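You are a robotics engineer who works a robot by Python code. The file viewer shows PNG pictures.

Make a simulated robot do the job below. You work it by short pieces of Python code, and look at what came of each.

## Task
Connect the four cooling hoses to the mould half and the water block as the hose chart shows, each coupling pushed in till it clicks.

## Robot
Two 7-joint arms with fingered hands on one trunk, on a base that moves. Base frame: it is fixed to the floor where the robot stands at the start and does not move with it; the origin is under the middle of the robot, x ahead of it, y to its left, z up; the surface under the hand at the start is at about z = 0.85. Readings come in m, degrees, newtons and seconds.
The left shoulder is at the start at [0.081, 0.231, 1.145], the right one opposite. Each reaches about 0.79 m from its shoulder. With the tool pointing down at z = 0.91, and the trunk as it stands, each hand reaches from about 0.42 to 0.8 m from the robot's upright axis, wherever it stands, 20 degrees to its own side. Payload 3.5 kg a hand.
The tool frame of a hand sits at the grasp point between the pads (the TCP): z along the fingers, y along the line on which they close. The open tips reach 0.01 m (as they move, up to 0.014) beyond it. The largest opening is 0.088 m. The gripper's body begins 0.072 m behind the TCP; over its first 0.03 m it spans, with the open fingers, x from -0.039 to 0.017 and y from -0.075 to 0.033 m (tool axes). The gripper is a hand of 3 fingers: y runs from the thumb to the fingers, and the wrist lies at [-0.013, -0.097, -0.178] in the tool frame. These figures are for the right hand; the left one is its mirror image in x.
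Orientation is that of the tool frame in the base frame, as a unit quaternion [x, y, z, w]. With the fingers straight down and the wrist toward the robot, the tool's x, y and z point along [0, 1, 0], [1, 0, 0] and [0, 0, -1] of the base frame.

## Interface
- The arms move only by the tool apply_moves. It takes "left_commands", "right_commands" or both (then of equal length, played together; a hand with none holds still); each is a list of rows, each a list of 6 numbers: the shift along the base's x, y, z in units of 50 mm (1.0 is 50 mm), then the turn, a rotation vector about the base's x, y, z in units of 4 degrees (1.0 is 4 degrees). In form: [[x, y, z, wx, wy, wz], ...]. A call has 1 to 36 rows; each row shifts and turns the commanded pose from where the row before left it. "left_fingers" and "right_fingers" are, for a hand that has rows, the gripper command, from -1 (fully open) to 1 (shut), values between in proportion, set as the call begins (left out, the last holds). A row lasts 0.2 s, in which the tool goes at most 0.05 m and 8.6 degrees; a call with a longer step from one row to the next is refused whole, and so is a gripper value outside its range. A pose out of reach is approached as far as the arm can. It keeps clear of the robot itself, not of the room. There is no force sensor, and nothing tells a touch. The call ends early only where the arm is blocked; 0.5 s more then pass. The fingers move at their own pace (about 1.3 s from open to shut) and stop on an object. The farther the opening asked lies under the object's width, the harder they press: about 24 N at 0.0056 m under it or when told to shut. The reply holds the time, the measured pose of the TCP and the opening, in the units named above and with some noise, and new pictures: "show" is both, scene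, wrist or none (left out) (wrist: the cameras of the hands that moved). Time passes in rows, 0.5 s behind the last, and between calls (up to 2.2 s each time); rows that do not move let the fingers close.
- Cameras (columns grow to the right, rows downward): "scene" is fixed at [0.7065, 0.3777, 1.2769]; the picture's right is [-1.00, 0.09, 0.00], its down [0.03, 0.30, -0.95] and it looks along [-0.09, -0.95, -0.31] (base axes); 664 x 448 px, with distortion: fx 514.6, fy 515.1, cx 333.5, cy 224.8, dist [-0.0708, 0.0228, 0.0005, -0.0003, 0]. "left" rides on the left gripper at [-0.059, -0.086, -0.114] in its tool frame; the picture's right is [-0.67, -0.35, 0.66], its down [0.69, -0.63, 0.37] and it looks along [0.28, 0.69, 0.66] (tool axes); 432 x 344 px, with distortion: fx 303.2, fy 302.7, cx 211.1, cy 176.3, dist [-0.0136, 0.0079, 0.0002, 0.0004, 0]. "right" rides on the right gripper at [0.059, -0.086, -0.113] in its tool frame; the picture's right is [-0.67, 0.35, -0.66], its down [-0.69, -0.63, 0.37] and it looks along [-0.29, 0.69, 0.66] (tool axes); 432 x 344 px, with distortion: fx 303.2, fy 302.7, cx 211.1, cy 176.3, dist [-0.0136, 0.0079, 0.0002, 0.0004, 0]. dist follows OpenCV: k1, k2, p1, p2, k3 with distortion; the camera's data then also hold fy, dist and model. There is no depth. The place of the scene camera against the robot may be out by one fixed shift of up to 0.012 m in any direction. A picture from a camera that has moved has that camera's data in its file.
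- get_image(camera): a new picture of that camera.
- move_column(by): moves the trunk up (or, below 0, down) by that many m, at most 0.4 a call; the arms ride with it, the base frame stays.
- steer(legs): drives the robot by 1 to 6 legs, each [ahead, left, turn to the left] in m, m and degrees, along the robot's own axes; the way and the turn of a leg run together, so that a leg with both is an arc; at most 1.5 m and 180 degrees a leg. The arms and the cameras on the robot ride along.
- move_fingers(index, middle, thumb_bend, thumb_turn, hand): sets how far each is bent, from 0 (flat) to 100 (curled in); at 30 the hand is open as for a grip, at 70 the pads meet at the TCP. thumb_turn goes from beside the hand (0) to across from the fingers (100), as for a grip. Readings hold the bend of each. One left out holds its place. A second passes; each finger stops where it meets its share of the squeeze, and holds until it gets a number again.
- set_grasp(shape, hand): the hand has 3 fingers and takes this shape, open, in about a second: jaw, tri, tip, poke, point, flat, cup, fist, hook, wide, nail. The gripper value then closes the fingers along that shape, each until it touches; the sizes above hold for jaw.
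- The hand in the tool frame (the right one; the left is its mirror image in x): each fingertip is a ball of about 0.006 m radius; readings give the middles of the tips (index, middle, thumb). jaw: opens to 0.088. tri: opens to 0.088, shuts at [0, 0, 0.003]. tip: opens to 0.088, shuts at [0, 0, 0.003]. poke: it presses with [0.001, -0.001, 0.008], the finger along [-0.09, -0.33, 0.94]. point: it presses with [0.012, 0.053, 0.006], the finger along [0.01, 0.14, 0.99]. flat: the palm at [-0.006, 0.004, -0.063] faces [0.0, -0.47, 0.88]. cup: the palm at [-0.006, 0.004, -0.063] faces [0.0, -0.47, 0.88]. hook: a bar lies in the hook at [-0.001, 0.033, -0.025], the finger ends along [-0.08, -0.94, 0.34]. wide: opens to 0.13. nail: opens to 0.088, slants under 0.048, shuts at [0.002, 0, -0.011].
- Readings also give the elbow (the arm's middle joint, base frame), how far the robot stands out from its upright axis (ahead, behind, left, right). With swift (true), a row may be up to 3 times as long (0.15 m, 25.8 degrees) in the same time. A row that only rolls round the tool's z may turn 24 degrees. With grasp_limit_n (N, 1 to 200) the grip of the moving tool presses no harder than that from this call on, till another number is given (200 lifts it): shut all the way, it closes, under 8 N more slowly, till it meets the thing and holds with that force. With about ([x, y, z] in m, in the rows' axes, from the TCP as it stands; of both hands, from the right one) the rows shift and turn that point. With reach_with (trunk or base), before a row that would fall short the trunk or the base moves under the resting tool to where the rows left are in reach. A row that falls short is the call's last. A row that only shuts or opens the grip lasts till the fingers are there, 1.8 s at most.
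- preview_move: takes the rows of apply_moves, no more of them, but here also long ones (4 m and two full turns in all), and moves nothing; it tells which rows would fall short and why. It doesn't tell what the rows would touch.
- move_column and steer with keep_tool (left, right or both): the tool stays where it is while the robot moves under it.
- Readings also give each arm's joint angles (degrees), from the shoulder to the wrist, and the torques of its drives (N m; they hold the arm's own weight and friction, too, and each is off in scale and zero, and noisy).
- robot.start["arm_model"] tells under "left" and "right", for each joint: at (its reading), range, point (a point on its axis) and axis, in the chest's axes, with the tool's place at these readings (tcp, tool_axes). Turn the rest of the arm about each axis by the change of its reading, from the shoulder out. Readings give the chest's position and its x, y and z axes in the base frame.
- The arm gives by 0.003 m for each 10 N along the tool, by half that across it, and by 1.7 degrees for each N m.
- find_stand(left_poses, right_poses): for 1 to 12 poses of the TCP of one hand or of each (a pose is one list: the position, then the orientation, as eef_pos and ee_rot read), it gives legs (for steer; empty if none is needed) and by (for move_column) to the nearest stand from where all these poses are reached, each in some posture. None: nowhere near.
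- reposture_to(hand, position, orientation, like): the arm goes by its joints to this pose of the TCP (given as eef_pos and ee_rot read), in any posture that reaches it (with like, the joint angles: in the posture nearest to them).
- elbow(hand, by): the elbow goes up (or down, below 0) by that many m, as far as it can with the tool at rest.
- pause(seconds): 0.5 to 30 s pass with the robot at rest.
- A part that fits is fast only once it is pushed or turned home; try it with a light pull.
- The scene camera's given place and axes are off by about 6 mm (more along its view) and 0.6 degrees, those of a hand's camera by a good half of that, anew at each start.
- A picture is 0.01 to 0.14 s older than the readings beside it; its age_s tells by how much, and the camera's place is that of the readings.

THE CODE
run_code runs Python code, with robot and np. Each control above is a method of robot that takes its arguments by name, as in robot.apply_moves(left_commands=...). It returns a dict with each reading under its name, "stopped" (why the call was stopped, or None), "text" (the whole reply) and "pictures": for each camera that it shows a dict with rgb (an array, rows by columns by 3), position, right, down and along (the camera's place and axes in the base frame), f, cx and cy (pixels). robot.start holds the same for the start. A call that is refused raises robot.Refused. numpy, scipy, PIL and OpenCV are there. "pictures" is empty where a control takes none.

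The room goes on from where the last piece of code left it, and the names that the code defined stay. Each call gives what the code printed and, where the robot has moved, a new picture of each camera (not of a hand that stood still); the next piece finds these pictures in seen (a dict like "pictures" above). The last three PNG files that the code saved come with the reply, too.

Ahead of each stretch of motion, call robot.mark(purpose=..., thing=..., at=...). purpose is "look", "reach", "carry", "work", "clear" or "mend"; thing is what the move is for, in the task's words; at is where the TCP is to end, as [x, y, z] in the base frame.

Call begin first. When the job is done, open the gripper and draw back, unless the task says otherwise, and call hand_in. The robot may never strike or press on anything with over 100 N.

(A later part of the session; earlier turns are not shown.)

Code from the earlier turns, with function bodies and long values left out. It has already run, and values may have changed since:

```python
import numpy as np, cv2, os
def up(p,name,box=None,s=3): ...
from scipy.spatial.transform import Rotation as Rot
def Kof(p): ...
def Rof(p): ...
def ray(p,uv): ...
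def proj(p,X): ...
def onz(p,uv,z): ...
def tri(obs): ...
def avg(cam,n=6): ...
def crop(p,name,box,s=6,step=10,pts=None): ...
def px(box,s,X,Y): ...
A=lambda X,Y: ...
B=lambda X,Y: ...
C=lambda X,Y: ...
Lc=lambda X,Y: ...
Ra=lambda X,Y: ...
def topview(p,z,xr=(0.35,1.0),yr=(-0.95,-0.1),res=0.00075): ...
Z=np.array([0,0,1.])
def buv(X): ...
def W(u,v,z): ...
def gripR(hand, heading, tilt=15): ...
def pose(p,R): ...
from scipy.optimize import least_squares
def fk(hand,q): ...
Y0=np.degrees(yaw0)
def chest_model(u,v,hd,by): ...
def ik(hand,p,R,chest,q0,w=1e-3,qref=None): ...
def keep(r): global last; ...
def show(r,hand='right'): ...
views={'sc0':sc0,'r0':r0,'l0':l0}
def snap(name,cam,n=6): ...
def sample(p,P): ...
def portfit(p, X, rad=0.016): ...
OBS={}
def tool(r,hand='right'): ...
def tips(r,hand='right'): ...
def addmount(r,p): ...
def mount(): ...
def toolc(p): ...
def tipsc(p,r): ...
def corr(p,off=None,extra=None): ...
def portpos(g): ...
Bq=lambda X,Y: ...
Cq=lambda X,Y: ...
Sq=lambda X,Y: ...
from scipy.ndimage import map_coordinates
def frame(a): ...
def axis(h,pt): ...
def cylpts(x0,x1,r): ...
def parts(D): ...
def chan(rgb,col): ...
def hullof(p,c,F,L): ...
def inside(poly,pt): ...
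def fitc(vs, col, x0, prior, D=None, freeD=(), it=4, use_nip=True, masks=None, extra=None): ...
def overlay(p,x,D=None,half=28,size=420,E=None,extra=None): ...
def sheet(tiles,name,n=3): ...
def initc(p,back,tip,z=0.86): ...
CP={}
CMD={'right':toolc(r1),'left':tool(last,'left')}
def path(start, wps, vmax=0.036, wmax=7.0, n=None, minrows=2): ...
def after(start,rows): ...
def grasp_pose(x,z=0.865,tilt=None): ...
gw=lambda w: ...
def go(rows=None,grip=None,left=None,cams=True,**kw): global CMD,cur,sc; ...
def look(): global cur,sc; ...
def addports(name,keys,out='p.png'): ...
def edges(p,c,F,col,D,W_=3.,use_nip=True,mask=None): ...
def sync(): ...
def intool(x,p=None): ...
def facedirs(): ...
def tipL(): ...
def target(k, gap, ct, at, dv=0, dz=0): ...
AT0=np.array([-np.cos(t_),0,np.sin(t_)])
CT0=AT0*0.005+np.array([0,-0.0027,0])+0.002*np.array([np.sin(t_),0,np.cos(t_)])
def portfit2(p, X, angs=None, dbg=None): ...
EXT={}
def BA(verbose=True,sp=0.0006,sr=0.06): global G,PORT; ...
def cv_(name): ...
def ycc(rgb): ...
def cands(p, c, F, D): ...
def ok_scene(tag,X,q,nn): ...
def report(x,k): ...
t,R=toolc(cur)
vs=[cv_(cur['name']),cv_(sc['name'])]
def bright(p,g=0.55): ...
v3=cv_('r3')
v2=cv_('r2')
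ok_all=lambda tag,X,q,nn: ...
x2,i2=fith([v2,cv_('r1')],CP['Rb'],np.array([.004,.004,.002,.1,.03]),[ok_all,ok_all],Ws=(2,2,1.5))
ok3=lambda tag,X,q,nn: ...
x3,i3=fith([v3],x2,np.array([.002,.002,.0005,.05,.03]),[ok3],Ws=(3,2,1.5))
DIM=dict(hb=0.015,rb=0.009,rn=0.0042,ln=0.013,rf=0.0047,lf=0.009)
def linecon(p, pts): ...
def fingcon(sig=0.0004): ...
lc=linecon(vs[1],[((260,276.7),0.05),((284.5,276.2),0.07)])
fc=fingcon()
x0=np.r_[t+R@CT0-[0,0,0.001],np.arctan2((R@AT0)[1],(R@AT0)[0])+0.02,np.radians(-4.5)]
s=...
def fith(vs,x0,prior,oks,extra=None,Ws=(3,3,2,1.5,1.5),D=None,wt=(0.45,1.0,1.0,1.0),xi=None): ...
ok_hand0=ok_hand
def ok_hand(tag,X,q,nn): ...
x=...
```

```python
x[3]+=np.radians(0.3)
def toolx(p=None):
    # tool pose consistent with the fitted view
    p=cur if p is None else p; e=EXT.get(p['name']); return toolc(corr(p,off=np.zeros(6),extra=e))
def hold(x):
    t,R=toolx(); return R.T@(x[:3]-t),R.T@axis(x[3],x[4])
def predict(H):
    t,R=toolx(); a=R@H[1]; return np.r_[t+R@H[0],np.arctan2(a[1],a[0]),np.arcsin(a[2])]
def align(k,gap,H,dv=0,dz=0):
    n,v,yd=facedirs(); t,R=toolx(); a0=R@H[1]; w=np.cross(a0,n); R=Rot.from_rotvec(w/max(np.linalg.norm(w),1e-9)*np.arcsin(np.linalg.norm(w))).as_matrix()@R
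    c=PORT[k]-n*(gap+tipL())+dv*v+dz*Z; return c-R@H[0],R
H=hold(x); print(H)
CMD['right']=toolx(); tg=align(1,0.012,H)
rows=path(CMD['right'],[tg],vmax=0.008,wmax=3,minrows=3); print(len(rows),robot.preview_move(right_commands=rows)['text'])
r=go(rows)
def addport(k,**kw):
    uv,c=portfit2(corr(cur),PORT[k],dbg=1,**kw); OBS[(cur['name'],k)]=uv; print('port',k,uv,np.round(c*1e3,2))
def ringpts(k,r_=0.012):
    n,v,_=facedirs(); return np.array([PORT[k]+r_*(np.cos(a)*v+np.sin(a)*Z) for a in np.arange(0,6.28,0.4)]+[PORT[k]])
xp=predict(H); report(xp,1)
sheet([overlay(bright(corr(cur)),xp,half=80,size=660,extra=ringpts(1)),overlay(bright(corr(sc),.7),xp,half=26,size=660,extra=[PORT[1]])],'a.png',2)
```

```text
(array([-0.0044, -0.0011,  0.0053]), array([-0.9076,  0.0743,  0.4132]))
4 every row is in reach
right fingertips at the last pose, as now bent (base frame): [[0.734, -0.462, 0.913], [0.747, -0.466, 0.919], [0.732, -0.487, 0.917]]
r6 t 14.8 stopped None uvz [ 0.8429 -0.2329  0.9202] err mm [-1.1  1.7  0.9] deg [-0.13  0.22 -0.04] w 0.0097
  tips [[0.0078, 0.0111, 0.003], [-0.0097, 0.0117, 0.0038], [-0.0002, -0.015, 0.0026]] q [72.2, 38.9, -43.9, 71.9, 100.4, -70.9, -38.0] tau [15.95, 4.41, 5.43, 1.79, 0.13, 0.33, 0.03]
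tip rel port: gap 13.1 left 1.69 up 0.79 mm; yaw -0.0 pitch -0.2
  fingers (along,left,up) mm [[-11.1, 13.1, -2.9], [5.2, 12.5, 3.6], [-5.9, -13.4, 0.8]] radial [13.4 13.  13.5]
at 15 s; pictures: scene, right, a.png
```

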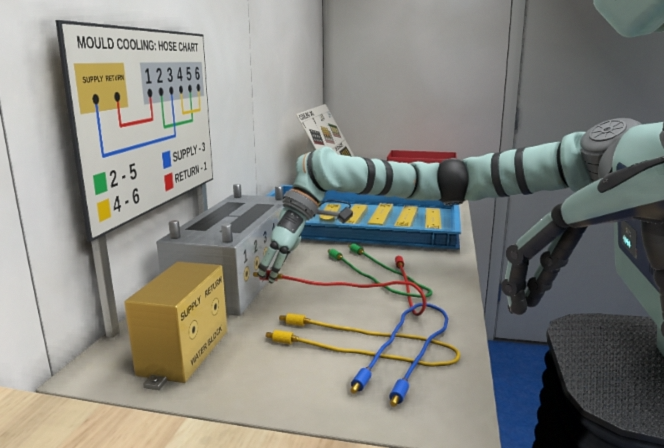

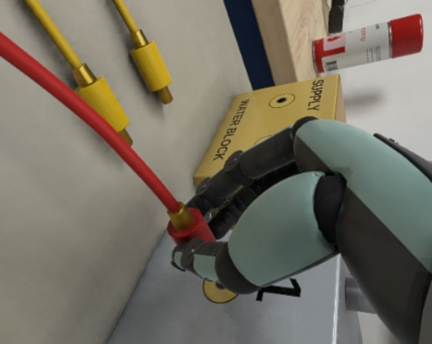

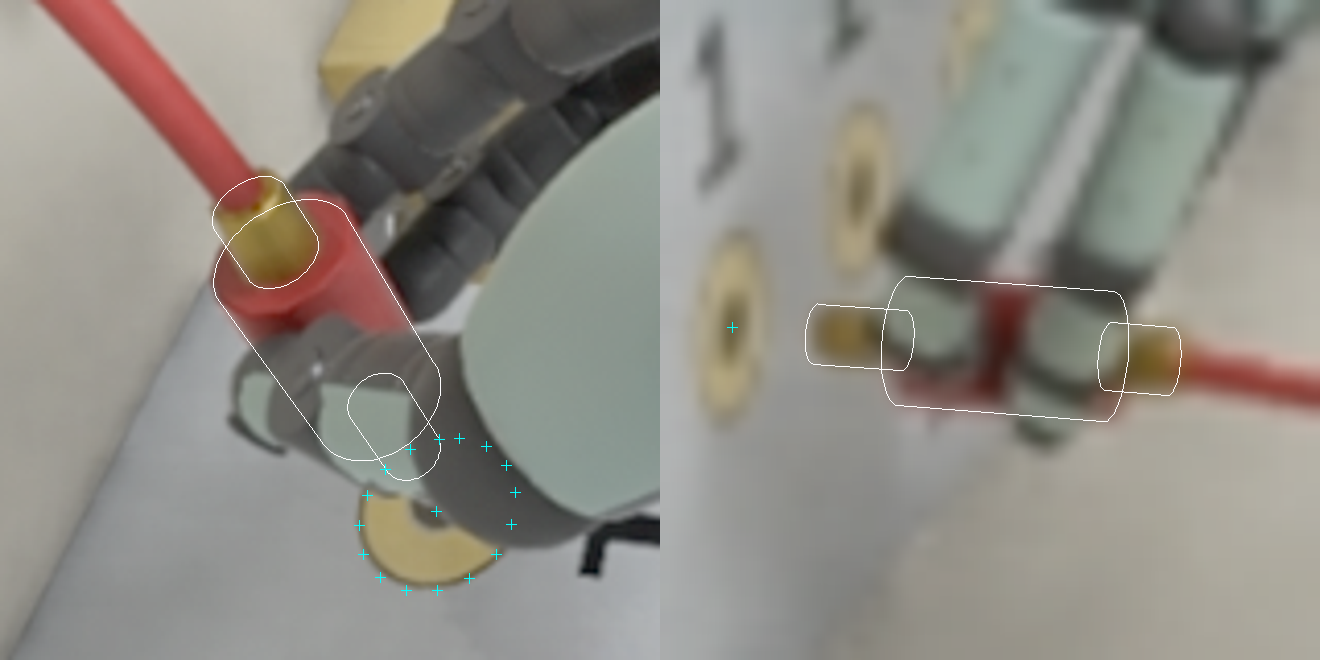

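```python
addport(1); addport('S')
Fp=BA()
def scenepts(p,x,xs=(0.0235,-0.0205),verbose=True):
    # centre of nipple / ferrule across the axis, from the dip in the blue channel
    a=axis(x[3],x[4]); out=[]; e=proj(p,[x[:3]+0.02*a,x[:3]-0.02*a]); d=(e[0]-e[1]); d/=np.linalg.norm(d); nn=np.array([d[1],-d[0]]); s=np.arange(-6,6.01,0.25)
    for xx in xs:
        q=proj(p,x[:3]+xx*a)[0]; pr=0
        for o in (-.7,0,.7):
            xy=q[None]+s[:,None]*nn+o*d; pr=pr+map_coordinates(p['rgb'][...,2].astype(float),[xy[:,1],xy[:,0]],order=3)/3
        j=np.argmin(pr+1e3*(abs(s)>2.5)); lo=pr[j]; ed=[]
        for sg in (-1,1):
            seg=pr[j::sg][:20]; hi=seg[12:].mean(); m=(lo+hi)/2; k=np.argmax(seg>m); ed.append(s[j]+sg*0.25*(k-1+(m-seg[k-1])/(seg[k]-seg[k-1])))
        out.append(q+nn*np.mean(ed))
        if verbose: print('   scene pt',xx,np.round(out[-1],2),'off',round(np.mean(ed),2),'width px',round(ed[1]-ed[0],2))
    return out
def measure(k,H,name='a.png',use=(1,1),pri=(.003,.003,.003,.08,.12),fsig=0.0005,xs=(0.0235,-0.0205)):
    vs=[cv_(cur['name']),cv_(sc['name'])]; x0=predict(H)
    sp=scenepts(vs[1],x0,xs); lc=linecon(vs[1],[(q,s_) for q,s_,u_ in zip(sp,(0.07,0.1),use) if u_]); fc=fingcon(fsig); ex=lambda x:lc(x)+fc(x)
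    s=least_squares(lambda x:np.r_[ex(x),(x-x0)/[.002,.002,.002,.05,.07]],x0,x_scale=[1e-3]*3+[.02,.02])
    x,i=fith(vs,x0,np.array(pri),[ok_hand,ok_scene],extra=ex,xi=s.x); print(i['n'],i['med'],np.round(ex(x),1),i['bias']); report(x,k)
    sheet([overlay(bright(vs[0]),x,half=66,size=660,E=i['E'][0],extra=ringpts(k)),overlay(bright(vs[1],.7),x,half=26,size=660,E=i['E'][1],extra=[PORT[k]])],name,2)
    return x
def ok_scene(tag,X,q,nn):
    if tag=='nip': return X[0]>DIM['hb']+0.007
    if tag=='fer': return -DIM['hb']-DIM['lf']+0.001<X[0]<-DIM['hb']-0.004
    return tag=='body' and nn[1]>0.9 and 0.002<X[0]<0.013
x=measure(1,H); print(hold(x))
```

```text
radii [ 4.8006 12.3608] n [22 22] med res mm 0.043224390017327155
port 1 [222.9068 281.5075] [2.03 0.43]
radii [ 4.7215 12.3664] n [60 60] med res mm 0.25062998046699797
port S [281.3045  99.8308] [3.1  0.49]
scene [ 2.7006 -0.6099  8.8329] [0.1843 0.01   0.4757] sd [2.4 2.  2.5]
right [ 1.1196  0.162  -1.6047] [-0.0293  0.126   0.2992] sd [0.7 0.9 1. ]
left [-0.1165  0.1395  4.1799] [-0.1733 -0.0297 -0.055 ] sd [1.6 1.5 1.1]
G [-0.0044  0.8893 -0.236   0.052   0.9165  0.8893 -0.0289 -0.1029  0.9166] yaw -0.2538864896393168 sd mm [2.31 1.   0.84 0.12 0.89 1.01 1.14 1.03 0.93]
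rms ports 0.03928237304405373 max 0.10365310087547641 free 0.2829835410631592 known [-0.1812  0.5969  0.0506 -0.3475 -0.6602 -0.4469  0.0733  0.5521] cost 17.592107487620204
{'l1': [-0.4, 0.2, 0.5], 'r0': [0.1, -0.1, -0.3], 'r1': [0.3, 0.1, 0.0], 'r2': [-0.1, 0.1, -0.1], 'r3': [-0.4, -0.5, -0.0], 'r4': [0.1, 0.3, 0.1], 'r5': [0.5, -0.9, 0.3], 'r6': [-0.6, 0.8, -0.1]}
   scene pt 0.0235 [255.03 273.99] off -0.14 width px 4.35
   scene pt -0.0205 [278.62 276.05] off 0.09 width px 4.79
[112, 23] [0.32, 0.18] [ 0.2  0.7 -0.2  0.8] [ 0.3007  0.2165 -0.     -0.1482 -0.0565 -0.1658]
tip rel port: gap 12.8 left -0.29 up -0.03 mm; yaw -1.1 pitch -0.3
  fingers (along,left,up) mm [[-11.1, 13.9, -2.4], [5.2, 13.6, 4.1], [-5.5, -12.6, 1.3]] radial [14.1 14.2 12.6]
(array([-0.0038, -0.0013,  0.005 ]), array([-0.9084,  0.057 ,  0.4142]))
at 15 s; pictures: a.png
```

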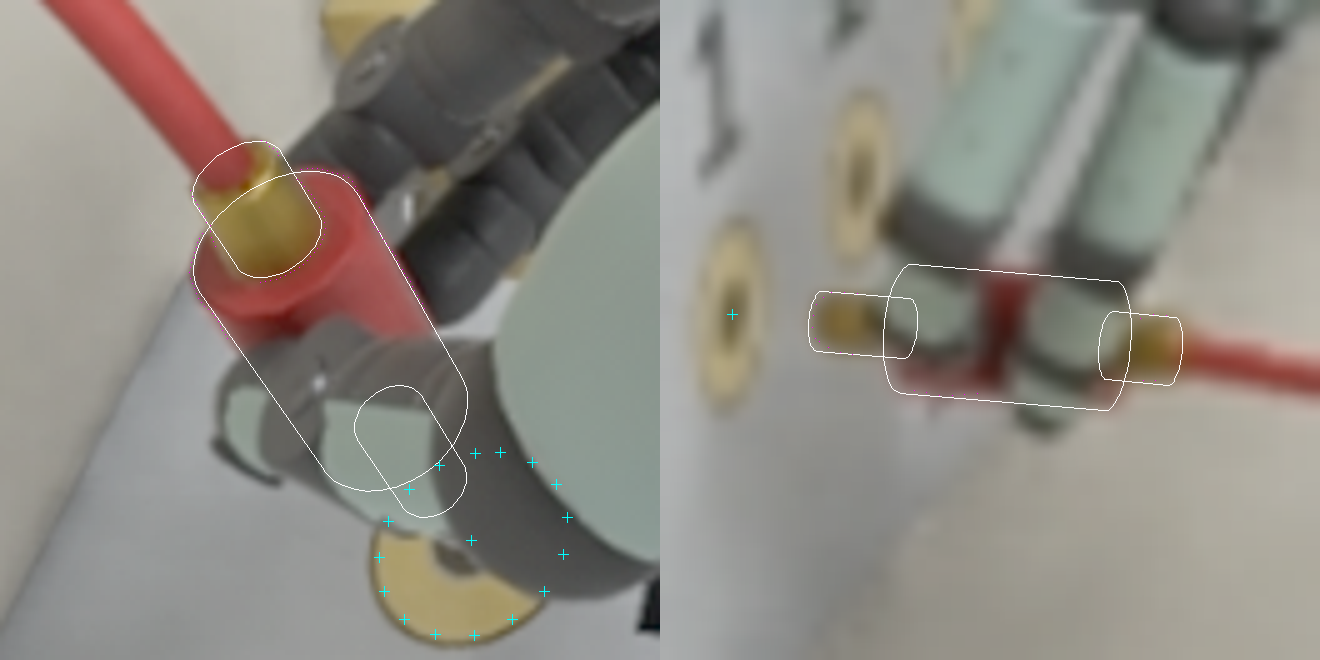

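```python
H=hold(x); CMD['right']=toolx(); n_,v_,_=facedirs()
tg=(CMD['right'][0]+n_*0.018+v_*0.0002,CMD['right'][1])
rows=path(CMD['right'],[tg],vmax=0.005,minrows=4); print(len(rows),robot.preview_move(right_commands=rows)['text'])
robot.mark(purpose='work',thing='red hose coupling into port 1',at=list(map(float,tg[0]+n_*0.008)))
r=go(rows)
def view2(H,k,name='a.png'):
    xp=predict(H); report(xp,k)
    sheet([overlay(bright(corr(cur)),xp,half=66,size=660,extra=ringpts(k)),overlay(bright(corr(sc),.7),xp,half=26,size=660,extra=[PORT[k]])],name,2)
view2(H,1)
```

```text
5 every row is in reach
right fingertips at the last pose, as now bent (base frame): [[0.751, -0.468, 0.913], [0.766, -0.473, 0.92], [0.748, -0.492, 0.917]]
r7 t 16.2 stopped None uvz [ 0.8583 -0.2333  0.9205] err mm [-3.1  0.4  0.9] deg [-0.07  0.04  0.24] w 0.0092
  tips [[0.0048, 0.0101, 0.0026], [-0.0092, 0.009, 0.002], [0.0047, -0.0143, 0.0029]] q [74.1, 36.3, -43.3, 65.2, 101.9, -71.5, -42.2] tau [16.64, 7.36, 6.18, 0.53, -0.99, 0.72, -0.15]
tip rel port: gap -2.1 left 0.41 up 0.84 mm; yaw -0.9 pitch -0.3
  fingers (along,left,up) mm [[-8.2, 11.9, -1.4], [4.2, 10.1, 5.0], [-9.4, -12.5, -1.6]] radial [12.  11.3 12.6]
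at 16 s; pictures: scene, right, a.png
```

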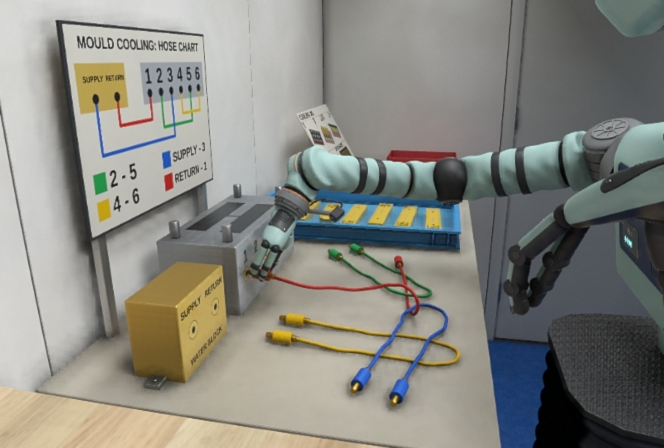

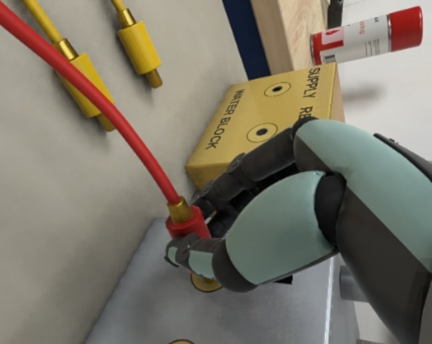

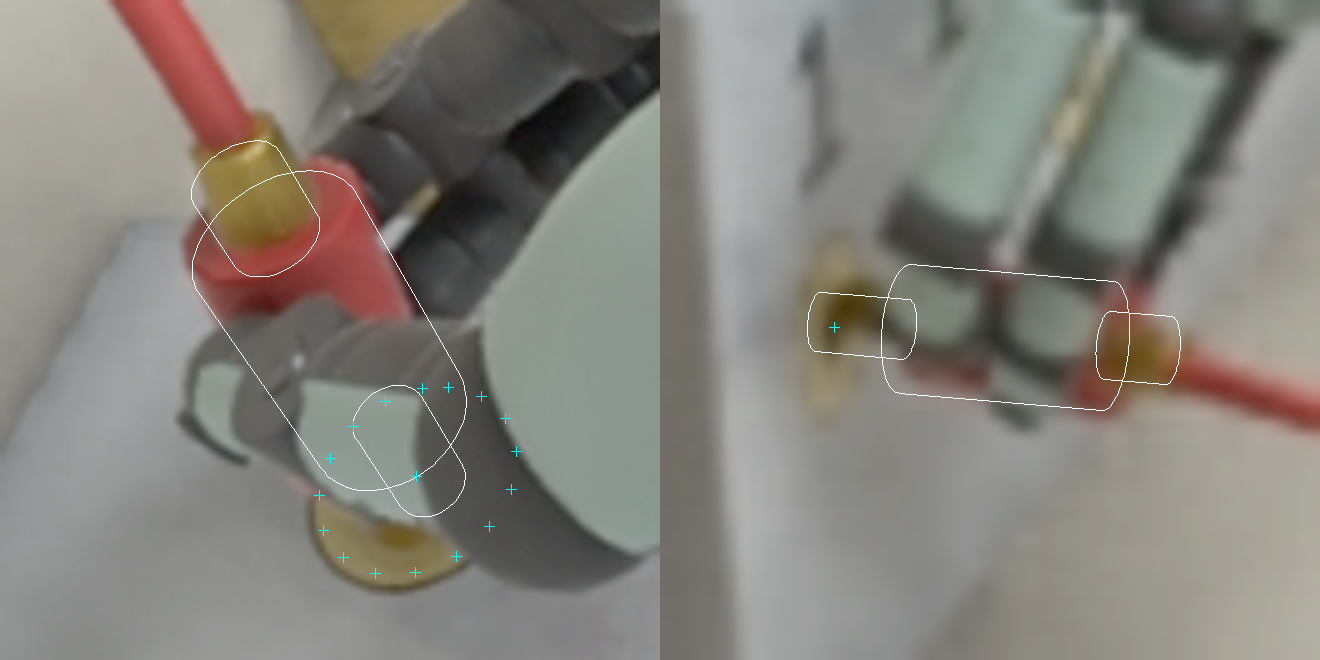

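```python
addport(1); addport('S'); addport('R')
Fp=BA()
crop(bright(cur),'b.png',(155,185,255,305),10,step=5)
crop(bright(sc,.7),'c.png',(238,260,283,290),28,step=5,pts=proj(corr(sc),[PORT[1]]))
t,R=toolx(); Hn=(H[0]-0.003*H[1],Rot.from_rotvec(R.T@(np.radians(-6)*Z+np.radians(-5)*v_)).apply(H[1]))
x=measure(1,Hn,use=(0,1),fsig=0.002,xs=(0.025,-0.0205))
```

```text
radii [ 4.7743 12.1241] n [18 19] med res mm 0.08889861440629539
port 1 [211.3888 270.1968] [-0.9   0.08]
radii [ 4.6739 12.2486] n [60 60] med res mm 0.18925358935459627
port S [276.7532  88.7207] [-0.88 -0.26]
radii [ 4.8531 12.1478] n [60 56] med res mm 0.189548733217906
port R [261.3583 131.5844] [-0.86 -0.14]
scene [ 2.5218 -0.6861  9.2995] [0.1851 0.0208 0.484 ] sd [2.3 2.  2.4]
right [ 1.0402  0.0604 -1.5433] [-0.0644  0.1532  0.3203] sd [0.7 0.8 0.9]
left [ 0.0533 -0.0837  4.2375] [-0.1616 -0.0258 -0.0471] sd [1.5 1.5 1.1]
G [-0.0048  0.8894 -0.2363  0.052   0.9165  0.8893 -0.0294 -0.1032  0.9166] yaw -0.27274950484747323 sd mm [2.23 0.93 0.78 0.12 0.86 0.93 1.06 0.96 0.89]
rms ports 0.0389908306335852 max 0.11273970668091238 free 0.28226914784347173 known [-0.1915  0.5778  0.0438 -0.3703 -0.6341 -0.4585  0.0814  0.5458] cost 18.410945676225758
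{'r0': [0.1, -0.1, -0.3], 'r1': [0.3, 0.1, -0.0], 'r2': [-0.1, 0.1, -0.0], 'r3': [-0.4, -0.5, -0.0], 'r4': [0.1, 0.4, 0.1], 'r5': [0.5, -0.6, 0.2], 'r6': [-0.6, 1.1, -0.2], 'r7': [0.1, -0.4, 0.2]}
   scene pt 0.025 [248.64 271.74] off 0.15 width px 4.04
   scene pt -0.0205 [271.89 276.29] off -0.39 width px 4.45
[119, 20] [0.19, 0.18] [ 0.6 -0.6 -0.9] [ 0.2997  0.0794 -0.     -0.077  -0.0191 -0.1304]
tip rel port: gap 0.2 left -4.61 up 1.40 mm; yaw -10.6 pitch 1.1
  fingers (along,left,up) mm [[-8.5, 11.3, -1.1], [4.2, 11.7, 4.9], [-5.5, -12.9, -1.3]] radial [11.4 12.7 13. ]
at 16 s; pictures: b.png, c.png, a.png
```

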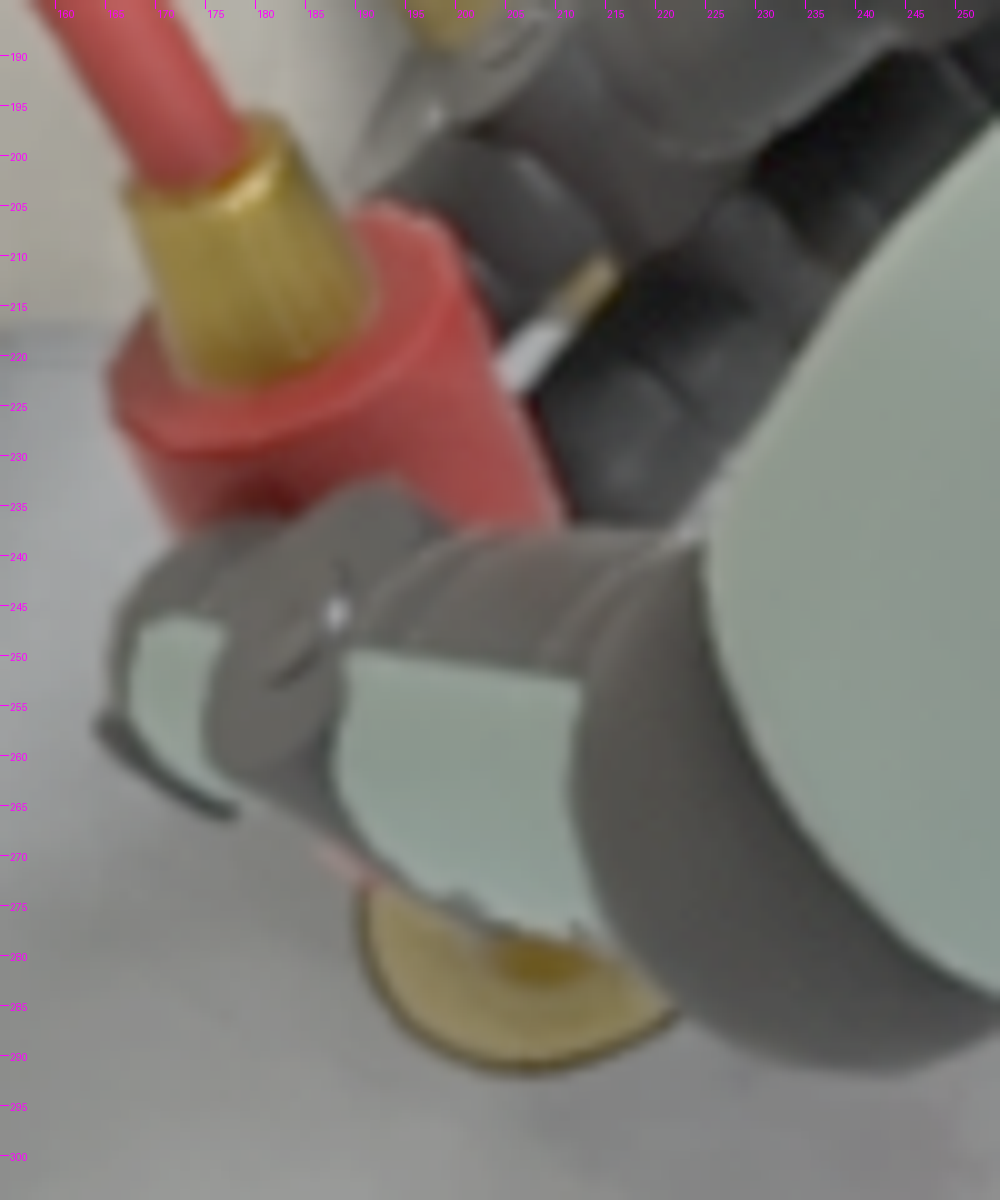

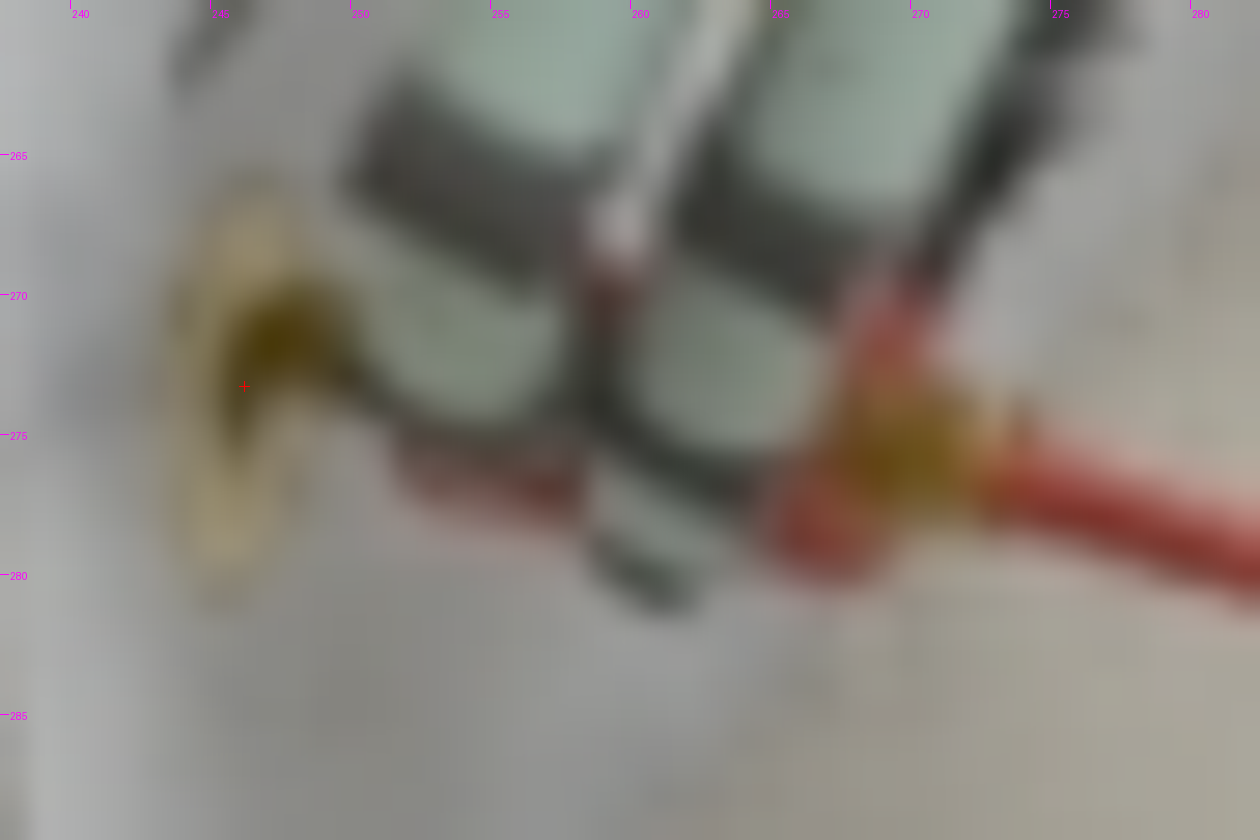

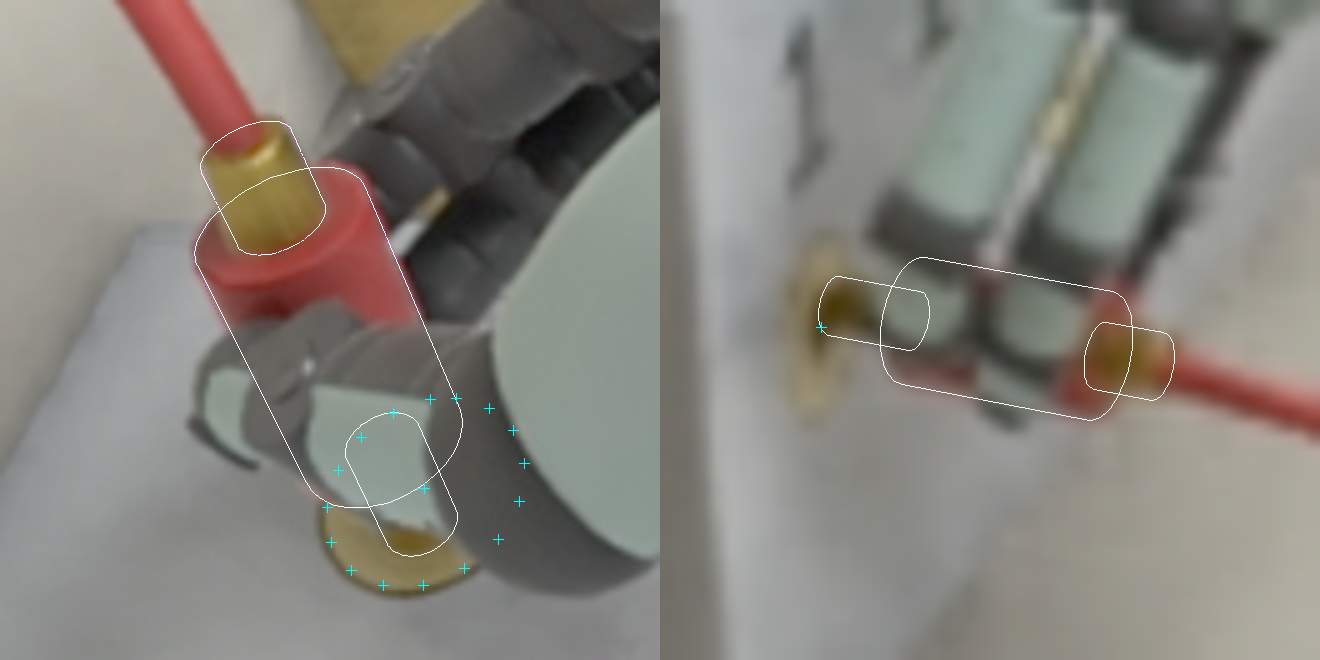

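```python
print(robot.preview_move(right_commands=[[0]*6])['text']); print(tipsc(cur,last))
H=hold(x)
robot.mark(purpose='mend',thing='red hose coupling at port 1',at=list(map(float,CMD['right'][0]-0.008*n_)))
rows=path(CMD['right'],[(CMD['right'][0]-0.008*n_,CMD['right'][1])],minrows=2)
r=go(rows)
addport(1); addport('S'); Fp=BA(False)
x=measure(1,H,fsig=0.002,xs=(0.0245,-0.0205))
```

```text
every row is in reach
right fingertips at the last pose, as now bent (base frame): [[0.754, -0.467, 0.914], [0.764, -0.474, 0.921], [0.745, -0.491, 0.915]]
[[ 0.7507 -0.4673  0.9161]
 [ 0.762  -0.473   0.9224]
 [ 0.7419 -0.4901  0.916 ]]
r8 t 17.2 stopped None uvz [ 0.8512 -0.2349  0.9182] err mm [-2.1 -1.3 -1.4] deg [-0.08  0.03  0.04] w 0.0097
  tips [[0.004, 0.0101, 0.003], [-0.0098, 0.0101, 0.0031], [-0.0009, -0.0142, 0.002]] q [73.1, 37.6, -43.5, 68.4, 101.0, -71.1, -40.3] tau [16.22, 4.36, 5.53, 1.73, 0.23, 0.32, 0.01]
radii [ 5.4611 12.2001] n [17 19] med res mm 0.09091699005942584
port 1 [218.4795 273.191 ] [ 0.15 -1.42]
radii [ 4.754  12.0613] n [60 60] med res mm 0.29634767311589955
port S [280.1603  91.9806] [ 1.85 -1.21]
   scene pt 0.0245 [252.26 273.87] off 1.32 width px 3.98
   scene pt -0.0205 [274.73 275.93] off -0.87 width px 4.4
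[110, 19] [0.25, 0.24] [ 0.6  0.8  0.1 -1.5] [ 0.3843  0.1651 -0.     -0.1775  0.0269 -0.1361]
tip rel port: gap 2.8 left -1.33 up -0.60 mm; yaw -2.5 pitch -0.7
  fingers (along,left,up) mm [[-9.6, 11.2, -2.4], [3.0, 10.8, 3.4], [-6.3, -13.2, 0.7]] radial [11.4 11.3 13.2]
at 17 s; pictures: scene, right, a.png
```

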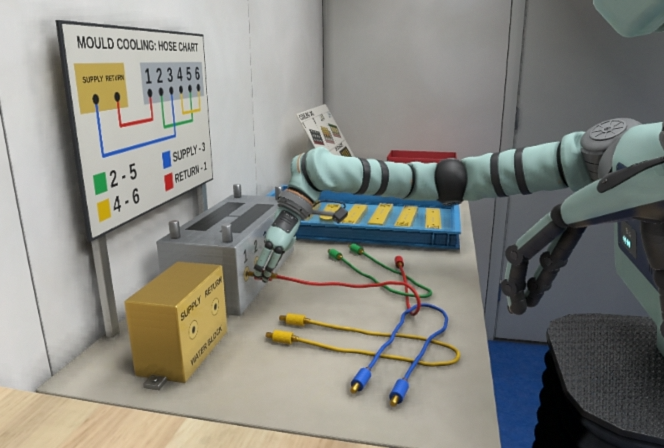

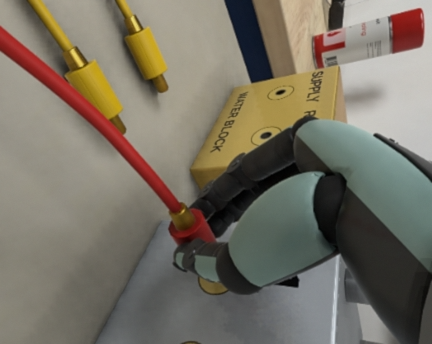

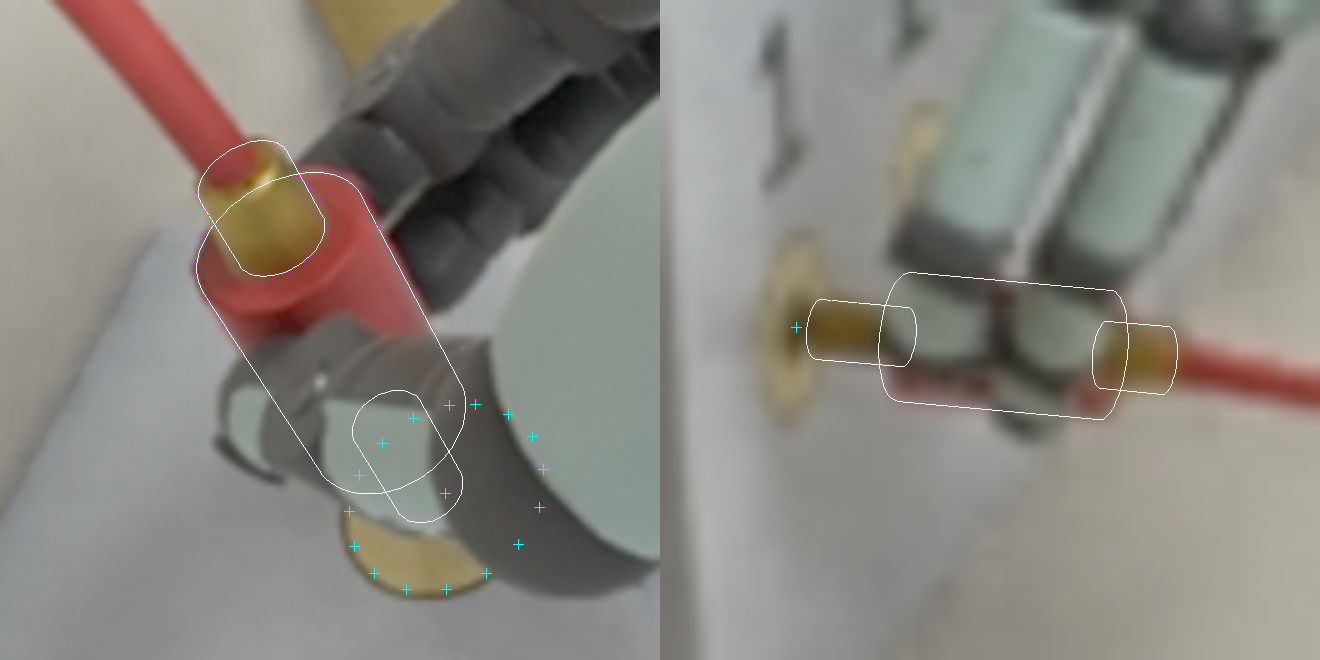

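```python
def portfit3(p,X,R_=0.01233,free=False):
    n,v,_=facedirs(); c=np.zeros(2); rr=np.arange(0.007,0.0175,0.0001); an=np.radians(np.arange(0,360,3.))
    for it in range(4):
        D=np.stack([np.cos(an),np.sin(an)],1); Q=c+D[:,None]*rr[None,:,None]
        pr=sample(p,X-Q[...,:1]*v+Q[...,1:]*Z); lum=pr[...,0]+pr[...,1]; ye=chan(pr,'yellow'); pts=[]
        ref=np.percentile(ye[:,(rr>0.009)&(rr<0.011)].mean(1),90)
        g=np.gradient(cv2.GaussianBlur(lum,(0,0),sigmaX=2.5,sigmaY=0.01),axis=1)
        good=ye[:,(rr>0.0098)&(rr<0.0115)].min(1)>0.55*ref; good=good&np.roll(good,2)&np.roll(good,-2)
        for i in np.where(good)[0]:
            gg=-g[i]*((rr>0.0108)&(rr<0.0145)); j=np.argmax(gg); w=np.clip(gg-0.6*gg[j],0,None)*(abs(rr-rr[j])<0.001)
            if w.sum()>0: pts.append(c+D[i]*(w*rr).sum()/w.sum())
        pts=np.array(pts)
        s=least_squares(lambda x:np.r_[(np.linalg.norm(pts-x[:2],axis=1)-x[2])/0.0001,(x[2]-R_)/(0.003 if free else 0.00001)],np.r_[c,R_],loss='soft_l1',x_scale=1e-3); c=s.x[:2]
    return proj(p,X-c[0]*v+c[1]*Z)[0],np.array([-c[0],c[1]]),s.x[2],len(pts),np.median(abs(s.fun))*0.1
for nm in ['r5','r6','r7','r8']:
    for fr in (True,False):
        o=portfit3(cv_(nm),PORT[1],free=fr); print(nm,fr,o[0],o[1]*1e3,round(o[2]*1e3,2),o[3],round(o[4],3))
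    OBS[(nm,1)]=o[0]
Fp=BA(False)
for nm in ['r5','r6','r7','r8']:
    t,R=toolx(views[nm]); print(nm,(t-PORT[1])@np.stack([n_,v_,Z],1)*1e3,'eef',(np.array(views[nm]['r']['right_eef_pos'])-PORT[1])@np.stack([n_,v_,Z],1)*1e3)
H=hold(x); x=measure(1,H,fsig=0.003,xs=(0.0245,-0.0205))
```

```text
r5 True [232.8246 299.5367] [-0.0929  0.0515] 12.36 78 0.022
r5 False [232.8092 299.5687] [-0.1142  0.0483] 12.34 79 0.022
r6 True [222.8548 281.6773] [-0.0828  0.0027] 12.22 43 0.025
r6 False [222.9622 281.4956] [0.04   0.0341] 12.33 43 0.029
r7 True [211.4964 270.0272] [0.0984 0.0641] 12.23 32 0.037
r7 False [211.5849 269.8618] [0.2061 0.0821] 12.33 32 0.033
r8 True [218.5623 272.8792] [ 0.1912 -0.0477] 12.28 29 0.027
r8 False [218.6129 272.7942] [ 0.2478 -0.0341] 12.33 28 0.032
r5 [-56.3468   3.1784   2.1383] eef [-56.7569   3.6121   2.0676]
r6 [-46.4476   1.9082   3.0108] eef [-46.1261   1.8357   3.1676]
r7 [-31.6404   3.0436   4.1103] eef [-32.8014   2.4847   3.3676]
r8 [-37.5797   1.2994   2.5485] eef [-37.6337   0.8511   1.6676]
   scene pt 0.0245 [249.91 273.4 ] off -0.17 width px 4.28
   scene pt -0.0205 [273.51 275.68] off -0.01 width px 4.8
[113, 18] [0.29, 0.11] [ 0.   0.7  0.1 -1.3] [ 0.3583  0.1765  0.     -0.1044 -0.0048 -0.1385]
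tip rel port: gap 3.0 left -1.47 up -0.22 mm; yaw -2.2 pitch -0.3
  fingers (along,left,up) mm [[-9.4, 11.4, -2.5], [3.2, 11.0, 3.2], [-6.3, -13.0, 0.6]] radial [11.7 11.4 13. ]
at 17 s; pictures: a.png
```

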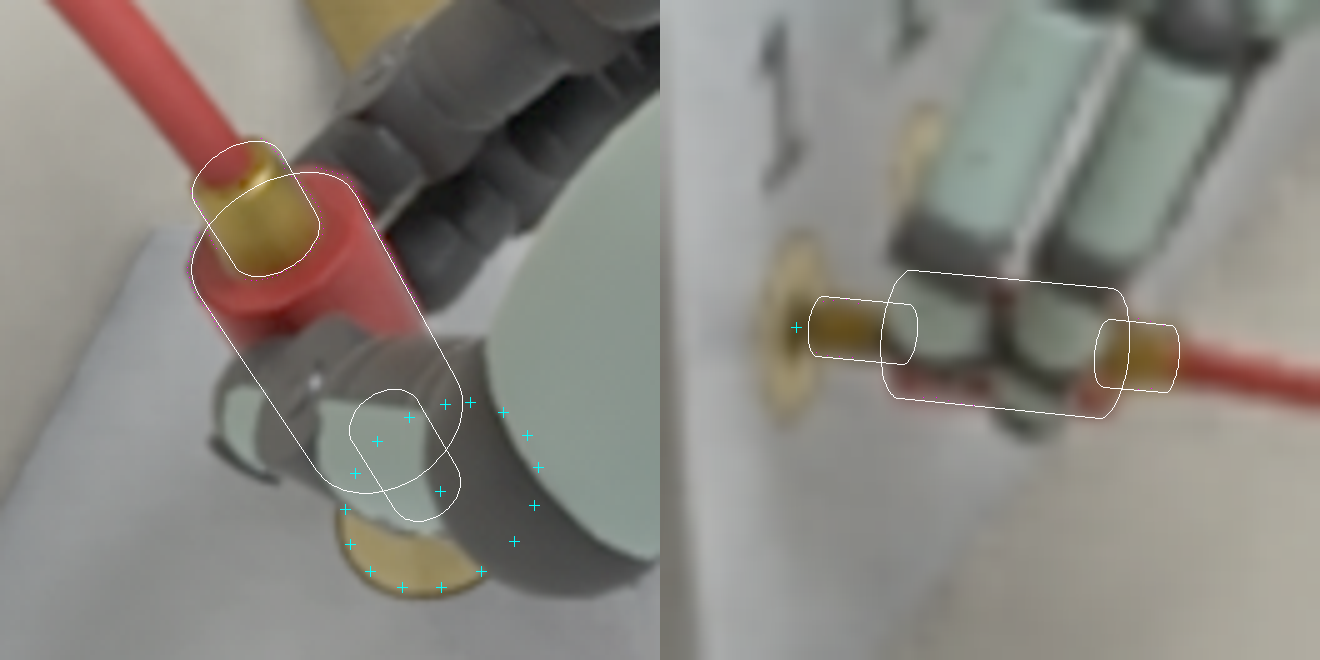

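```python
def move_to(tg,grip=None,cams=True,**kw):
    CMD['right']=toolx(); return go(path(CMD['right'],[tg],**kw),grip=grip,cams=cams)
def addport(k,near=False):
    if near: o=portfit3(corr(cur),PORT[k]); print('port',k,o[0],np.round(o[1]*1e3,2),o[3],round(o[4],3))
    else: o=portfit2(corr(cur),PORT[k]); print('port',k,o[0],np.round(o[1]*1e3,2))
    OBS[(cur['name'],k)]=o[0]
def fitview(keys):
    # only this view's pose, the rest fixed
    nm=cur['name']; t,R=toolc(cur); te=np.array(last['right_eef_pos']); e0=np.r_[Rof(cur)@(te-t)*0.45,0,0,0]
    def f(e): return np.r_[np.ravel([(proj(corr(cur,extra=e),PORT[k])[0]-OBS[(nm,k)])/0.2 for k in keys]),(e[:3]-e0[:3])/0.0005,e[3:]/np.radians(0.06)]
    s=least_squares(f,e0,x_scale=1e-3); EXT[nm]=s.x; print('view fix mm',np.round(s.x[:3]*1e3,2),'cost',round(s.cost,1))
H=hold(x); r=move_to(align(1,0.001,H,dv=0.0002),minrows=2)
addport(1,True); addport('S'); fitview([1,'S'])
x=measure(1,H,fsig=0.003,xs=(0.0245,-0.0205))
```

```text
r9 t 18.3 stopped None uvz [ 0.8556 -0.2324  0.9198] err mm [1.7 2.1 0.9] deg [ 0.14  0.16 -0.21] w 0.0106
  tips [[0.0041, 0.0096, 0.0027], [-0.0081, 0.0116, 0.0024], [0.0002, -0.0137, 0.0012]] q [73.4, 36.8, -42.9, 66.5, 102.9, -72.1, -43.6] tau [16.2, 4.47, 5.18, 2.19, 0.11, 0.42, 0.08]
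port 1 [215.0132 274.1595] [0.51 1.31] 37 0.033
port S [279.8111  97.6669] [-1.88  1.47]
view fix mm [-1.21  0.04 -0.98] cost 4.0
   scene pt 0.0245 [248.04 273.26] off -0.38 width px 4.42
   scene pt -0.0205 [272.04 275.33] off -0.23 width px 4.76
[114, 23] [0.29, 0.16] [ 0.1  0.3 -0.7  1.3] [ 0.2573  0.1106 -0.     -0.1315 -0.0097  0.1028]
tip rel port: gap 0.9 left 1.13 up 0.89 mm; yaw 0.2 pitch 0.3
  fingers (along,left,up) mm [[-7.2, 12.4, -1.4], [3.9, 13.9, 3.9], [-5.3, -11.0, 1.6]] radial [12.5 14.5 11.1]
at 18 s; pictures: scene, a.png
```

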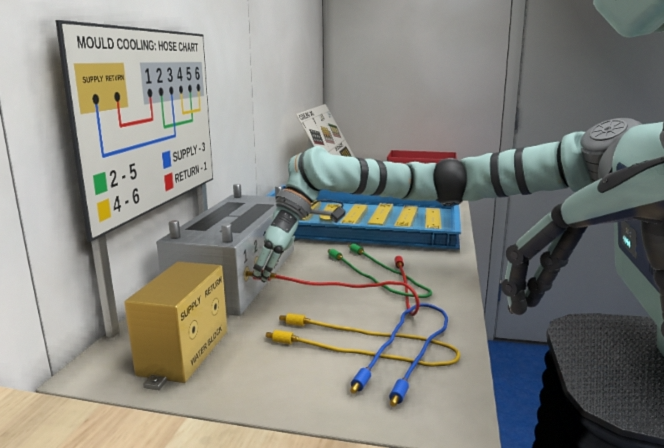

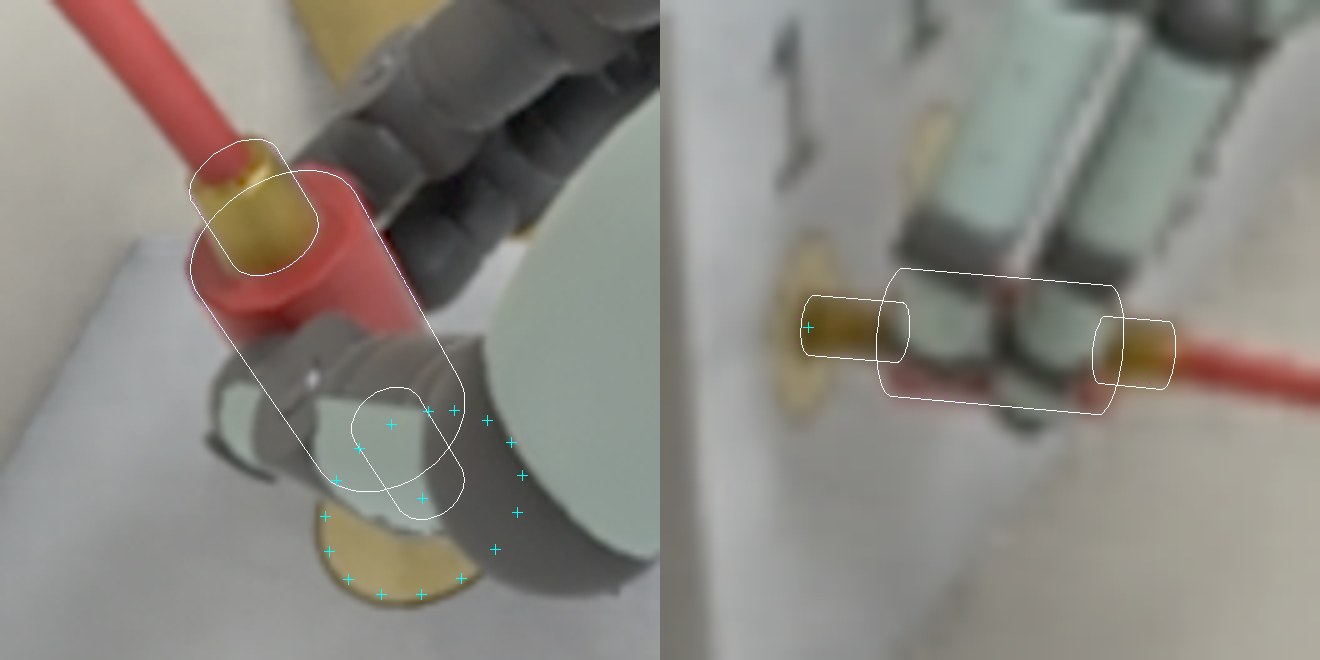

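```python
H=hold(x)
def rows_nvz(lst):
    n,v,_=facedirs(); return [list((a*n+b*v+c*Z)*1e-3/0.05)+[0,0,0] for a,b,c in lst]
CMD['right']=toolx()
robot.mark(purpose='work',thing='red hose coupling into port 1',at=list(map(float,CMD['right'][0]+n_*0.014)))
r=go(rows_nvz([(-2,-1.0,-0.9),(1.5,0,0),(1.5,0,0),(1.5,0,0),(1.5,0,0)]))
addport('S'); addport(1,True); fitview([1,'S'])
x=measure(1,H,fsig=0.003,xs=(0.022,-0.0205),use=(0,1))
```

```text
r10 t 19.5 stopped None uvz [ 0.8589 -0.2337  0.9185] err mm [0.4 0.7 0.2] deg [-0.04 -0.1  -0.  ] w 0.0107
  tips [[0.0041, 0.0096, 0.0027], [-0.0081, 0.0116, 0.0024], [0.0002, -0.0137, 0.0012]] q [73.7, 36.2, -42.7, 64.8, 103.2, -72.2, -44.8] tau [15.93, 5.18, 5.31, 1.73, -0.12, 0.39, -0.01]
port S [280.0058  93.8961] [-1.35  0.66]
port 1 [214.6412 269.6746] [0.06 0.81] 28 0.024
view fix mm [-0.7  -0.07 -0.47] cost 1.7
   scene pt 0.022 [247.83 273.64] off 0.02 width px 4.03
   scene pt -0.0205 [270.51 275.88] off 0.29 width px 4.68
[119, 19] [0.33, 0.09] [ 0.6 -0.7  0.3] [ 0.3138  0.18   -0.     -0.0964  0.0033 -0.113 ]
tip rel port: gap -2.7 left 0.51 up 0.17 mm; yaw 0.1 pitch 1.2
  fingers (along,left,up) mm [[-7.6, 11.6, -1.5], [3.5, 13.2, 3.6], [-5.6, -11.8, 1.5]] radial [11.7 13.7 11.9]
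at 20 s; pictures: scene, right, a.png
```

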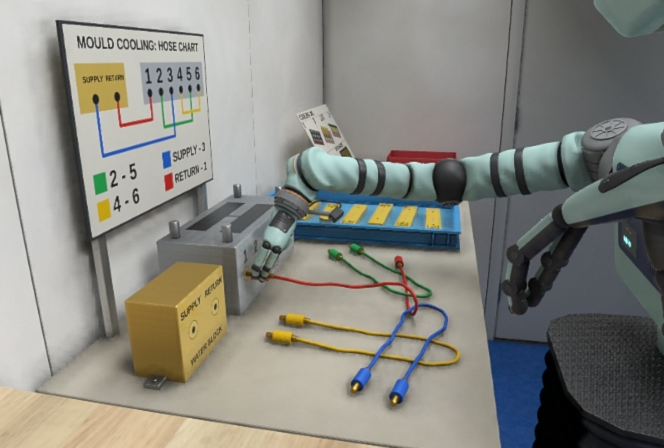

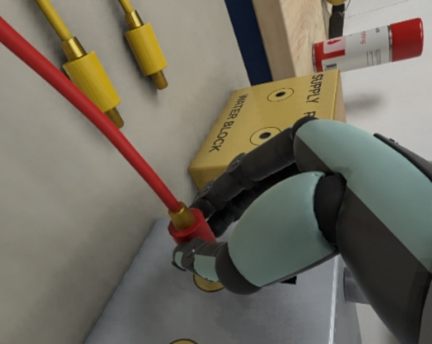

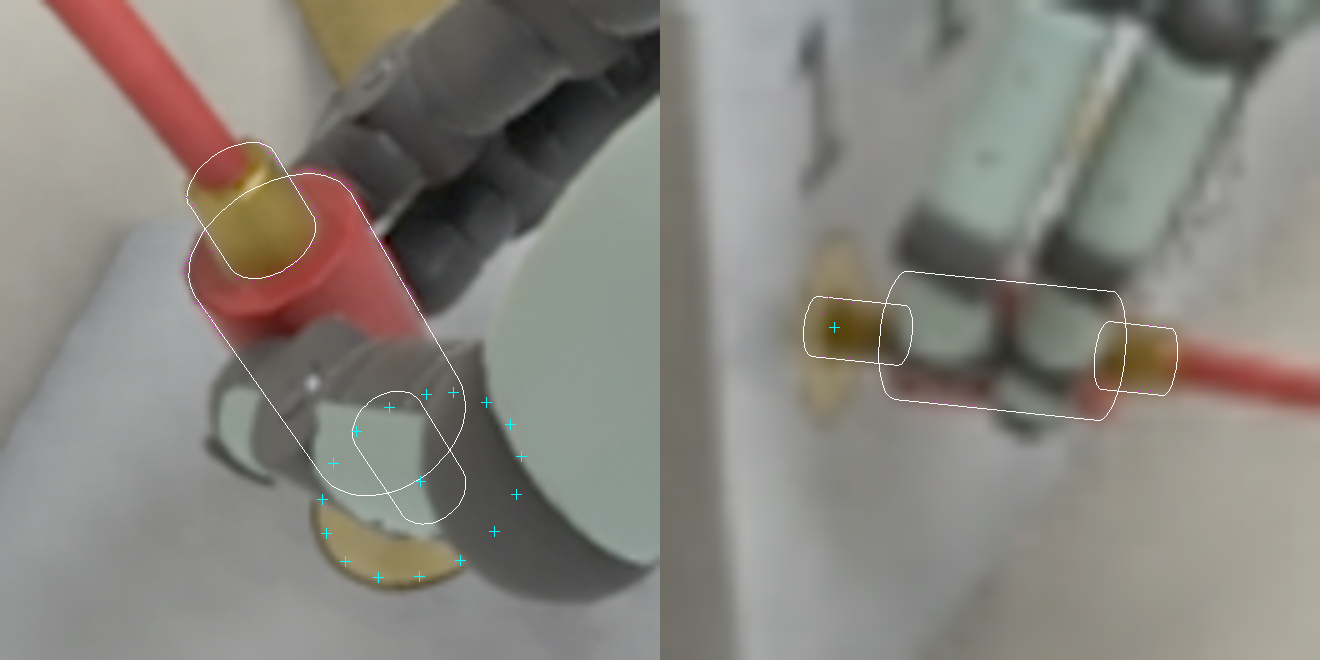

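```python
H=hold(x); CMD['right']=toolx()
r=go(rows_nvz([(2.5,-0.1,0),(3,-0.1,0),(3,0,0),(3,0,0),(1.8,0,0)]))
addport('S'); addport('R'); fitview(['S','R'])
x=measure(1,H,fsig=0.003,xs=(0.022,-0.0205),use=(0,1))
```

```text
r11 t 21.0 stopped None uvz [ 0.8669 -0.232   0.9196] err mm [-4.6  2.4  1.5] deg [-0.05  0.    0.15] w 0.0105
  tips [[0.006, 0.011, 0.0032], [-0.0092, 0.0107, 0.0031], [0.0023, -0.0131, 0.0021]] q [75.4, 33.9, -42.1, 58.9, 104.3, -72.8, -48.3] tau [18.36, 8.15, 6.36, -0.67, -1.61, 1.26, -0.4]
port S [276.7223  86.6089] [ 3.12 -0.44]
port R [260.4735 126.8353] [ 2.82 -0.33]
view fix mm [-0.37  1.34  0.1 ] cost 0.8
   scene pt 0.022 [242.12 276.41] off 3.62 width px 3.25
   scene pt -0.0205 [265.05 275.86] off 0.79 width px 4.75
[83, 9] [0.32, 0.13] [ 0.1 -0.1  0.8] [ 0.1523  0.1798 -0.     -0.0987 -0.0222  0.0806]
tip rel port: gap -13.8 left 1.05 up 1.31 mm; yaw -2.1 pitch 2.3
  fingers (along,left,up) mm [[-12.8, 12.7, -1.9], [1.3, 12.4, 4.0], [-9.8, -11.4, 0.6]] radial [12.9 13.1 11.4]
at 21 s; pictures: scene, right, a.png
```

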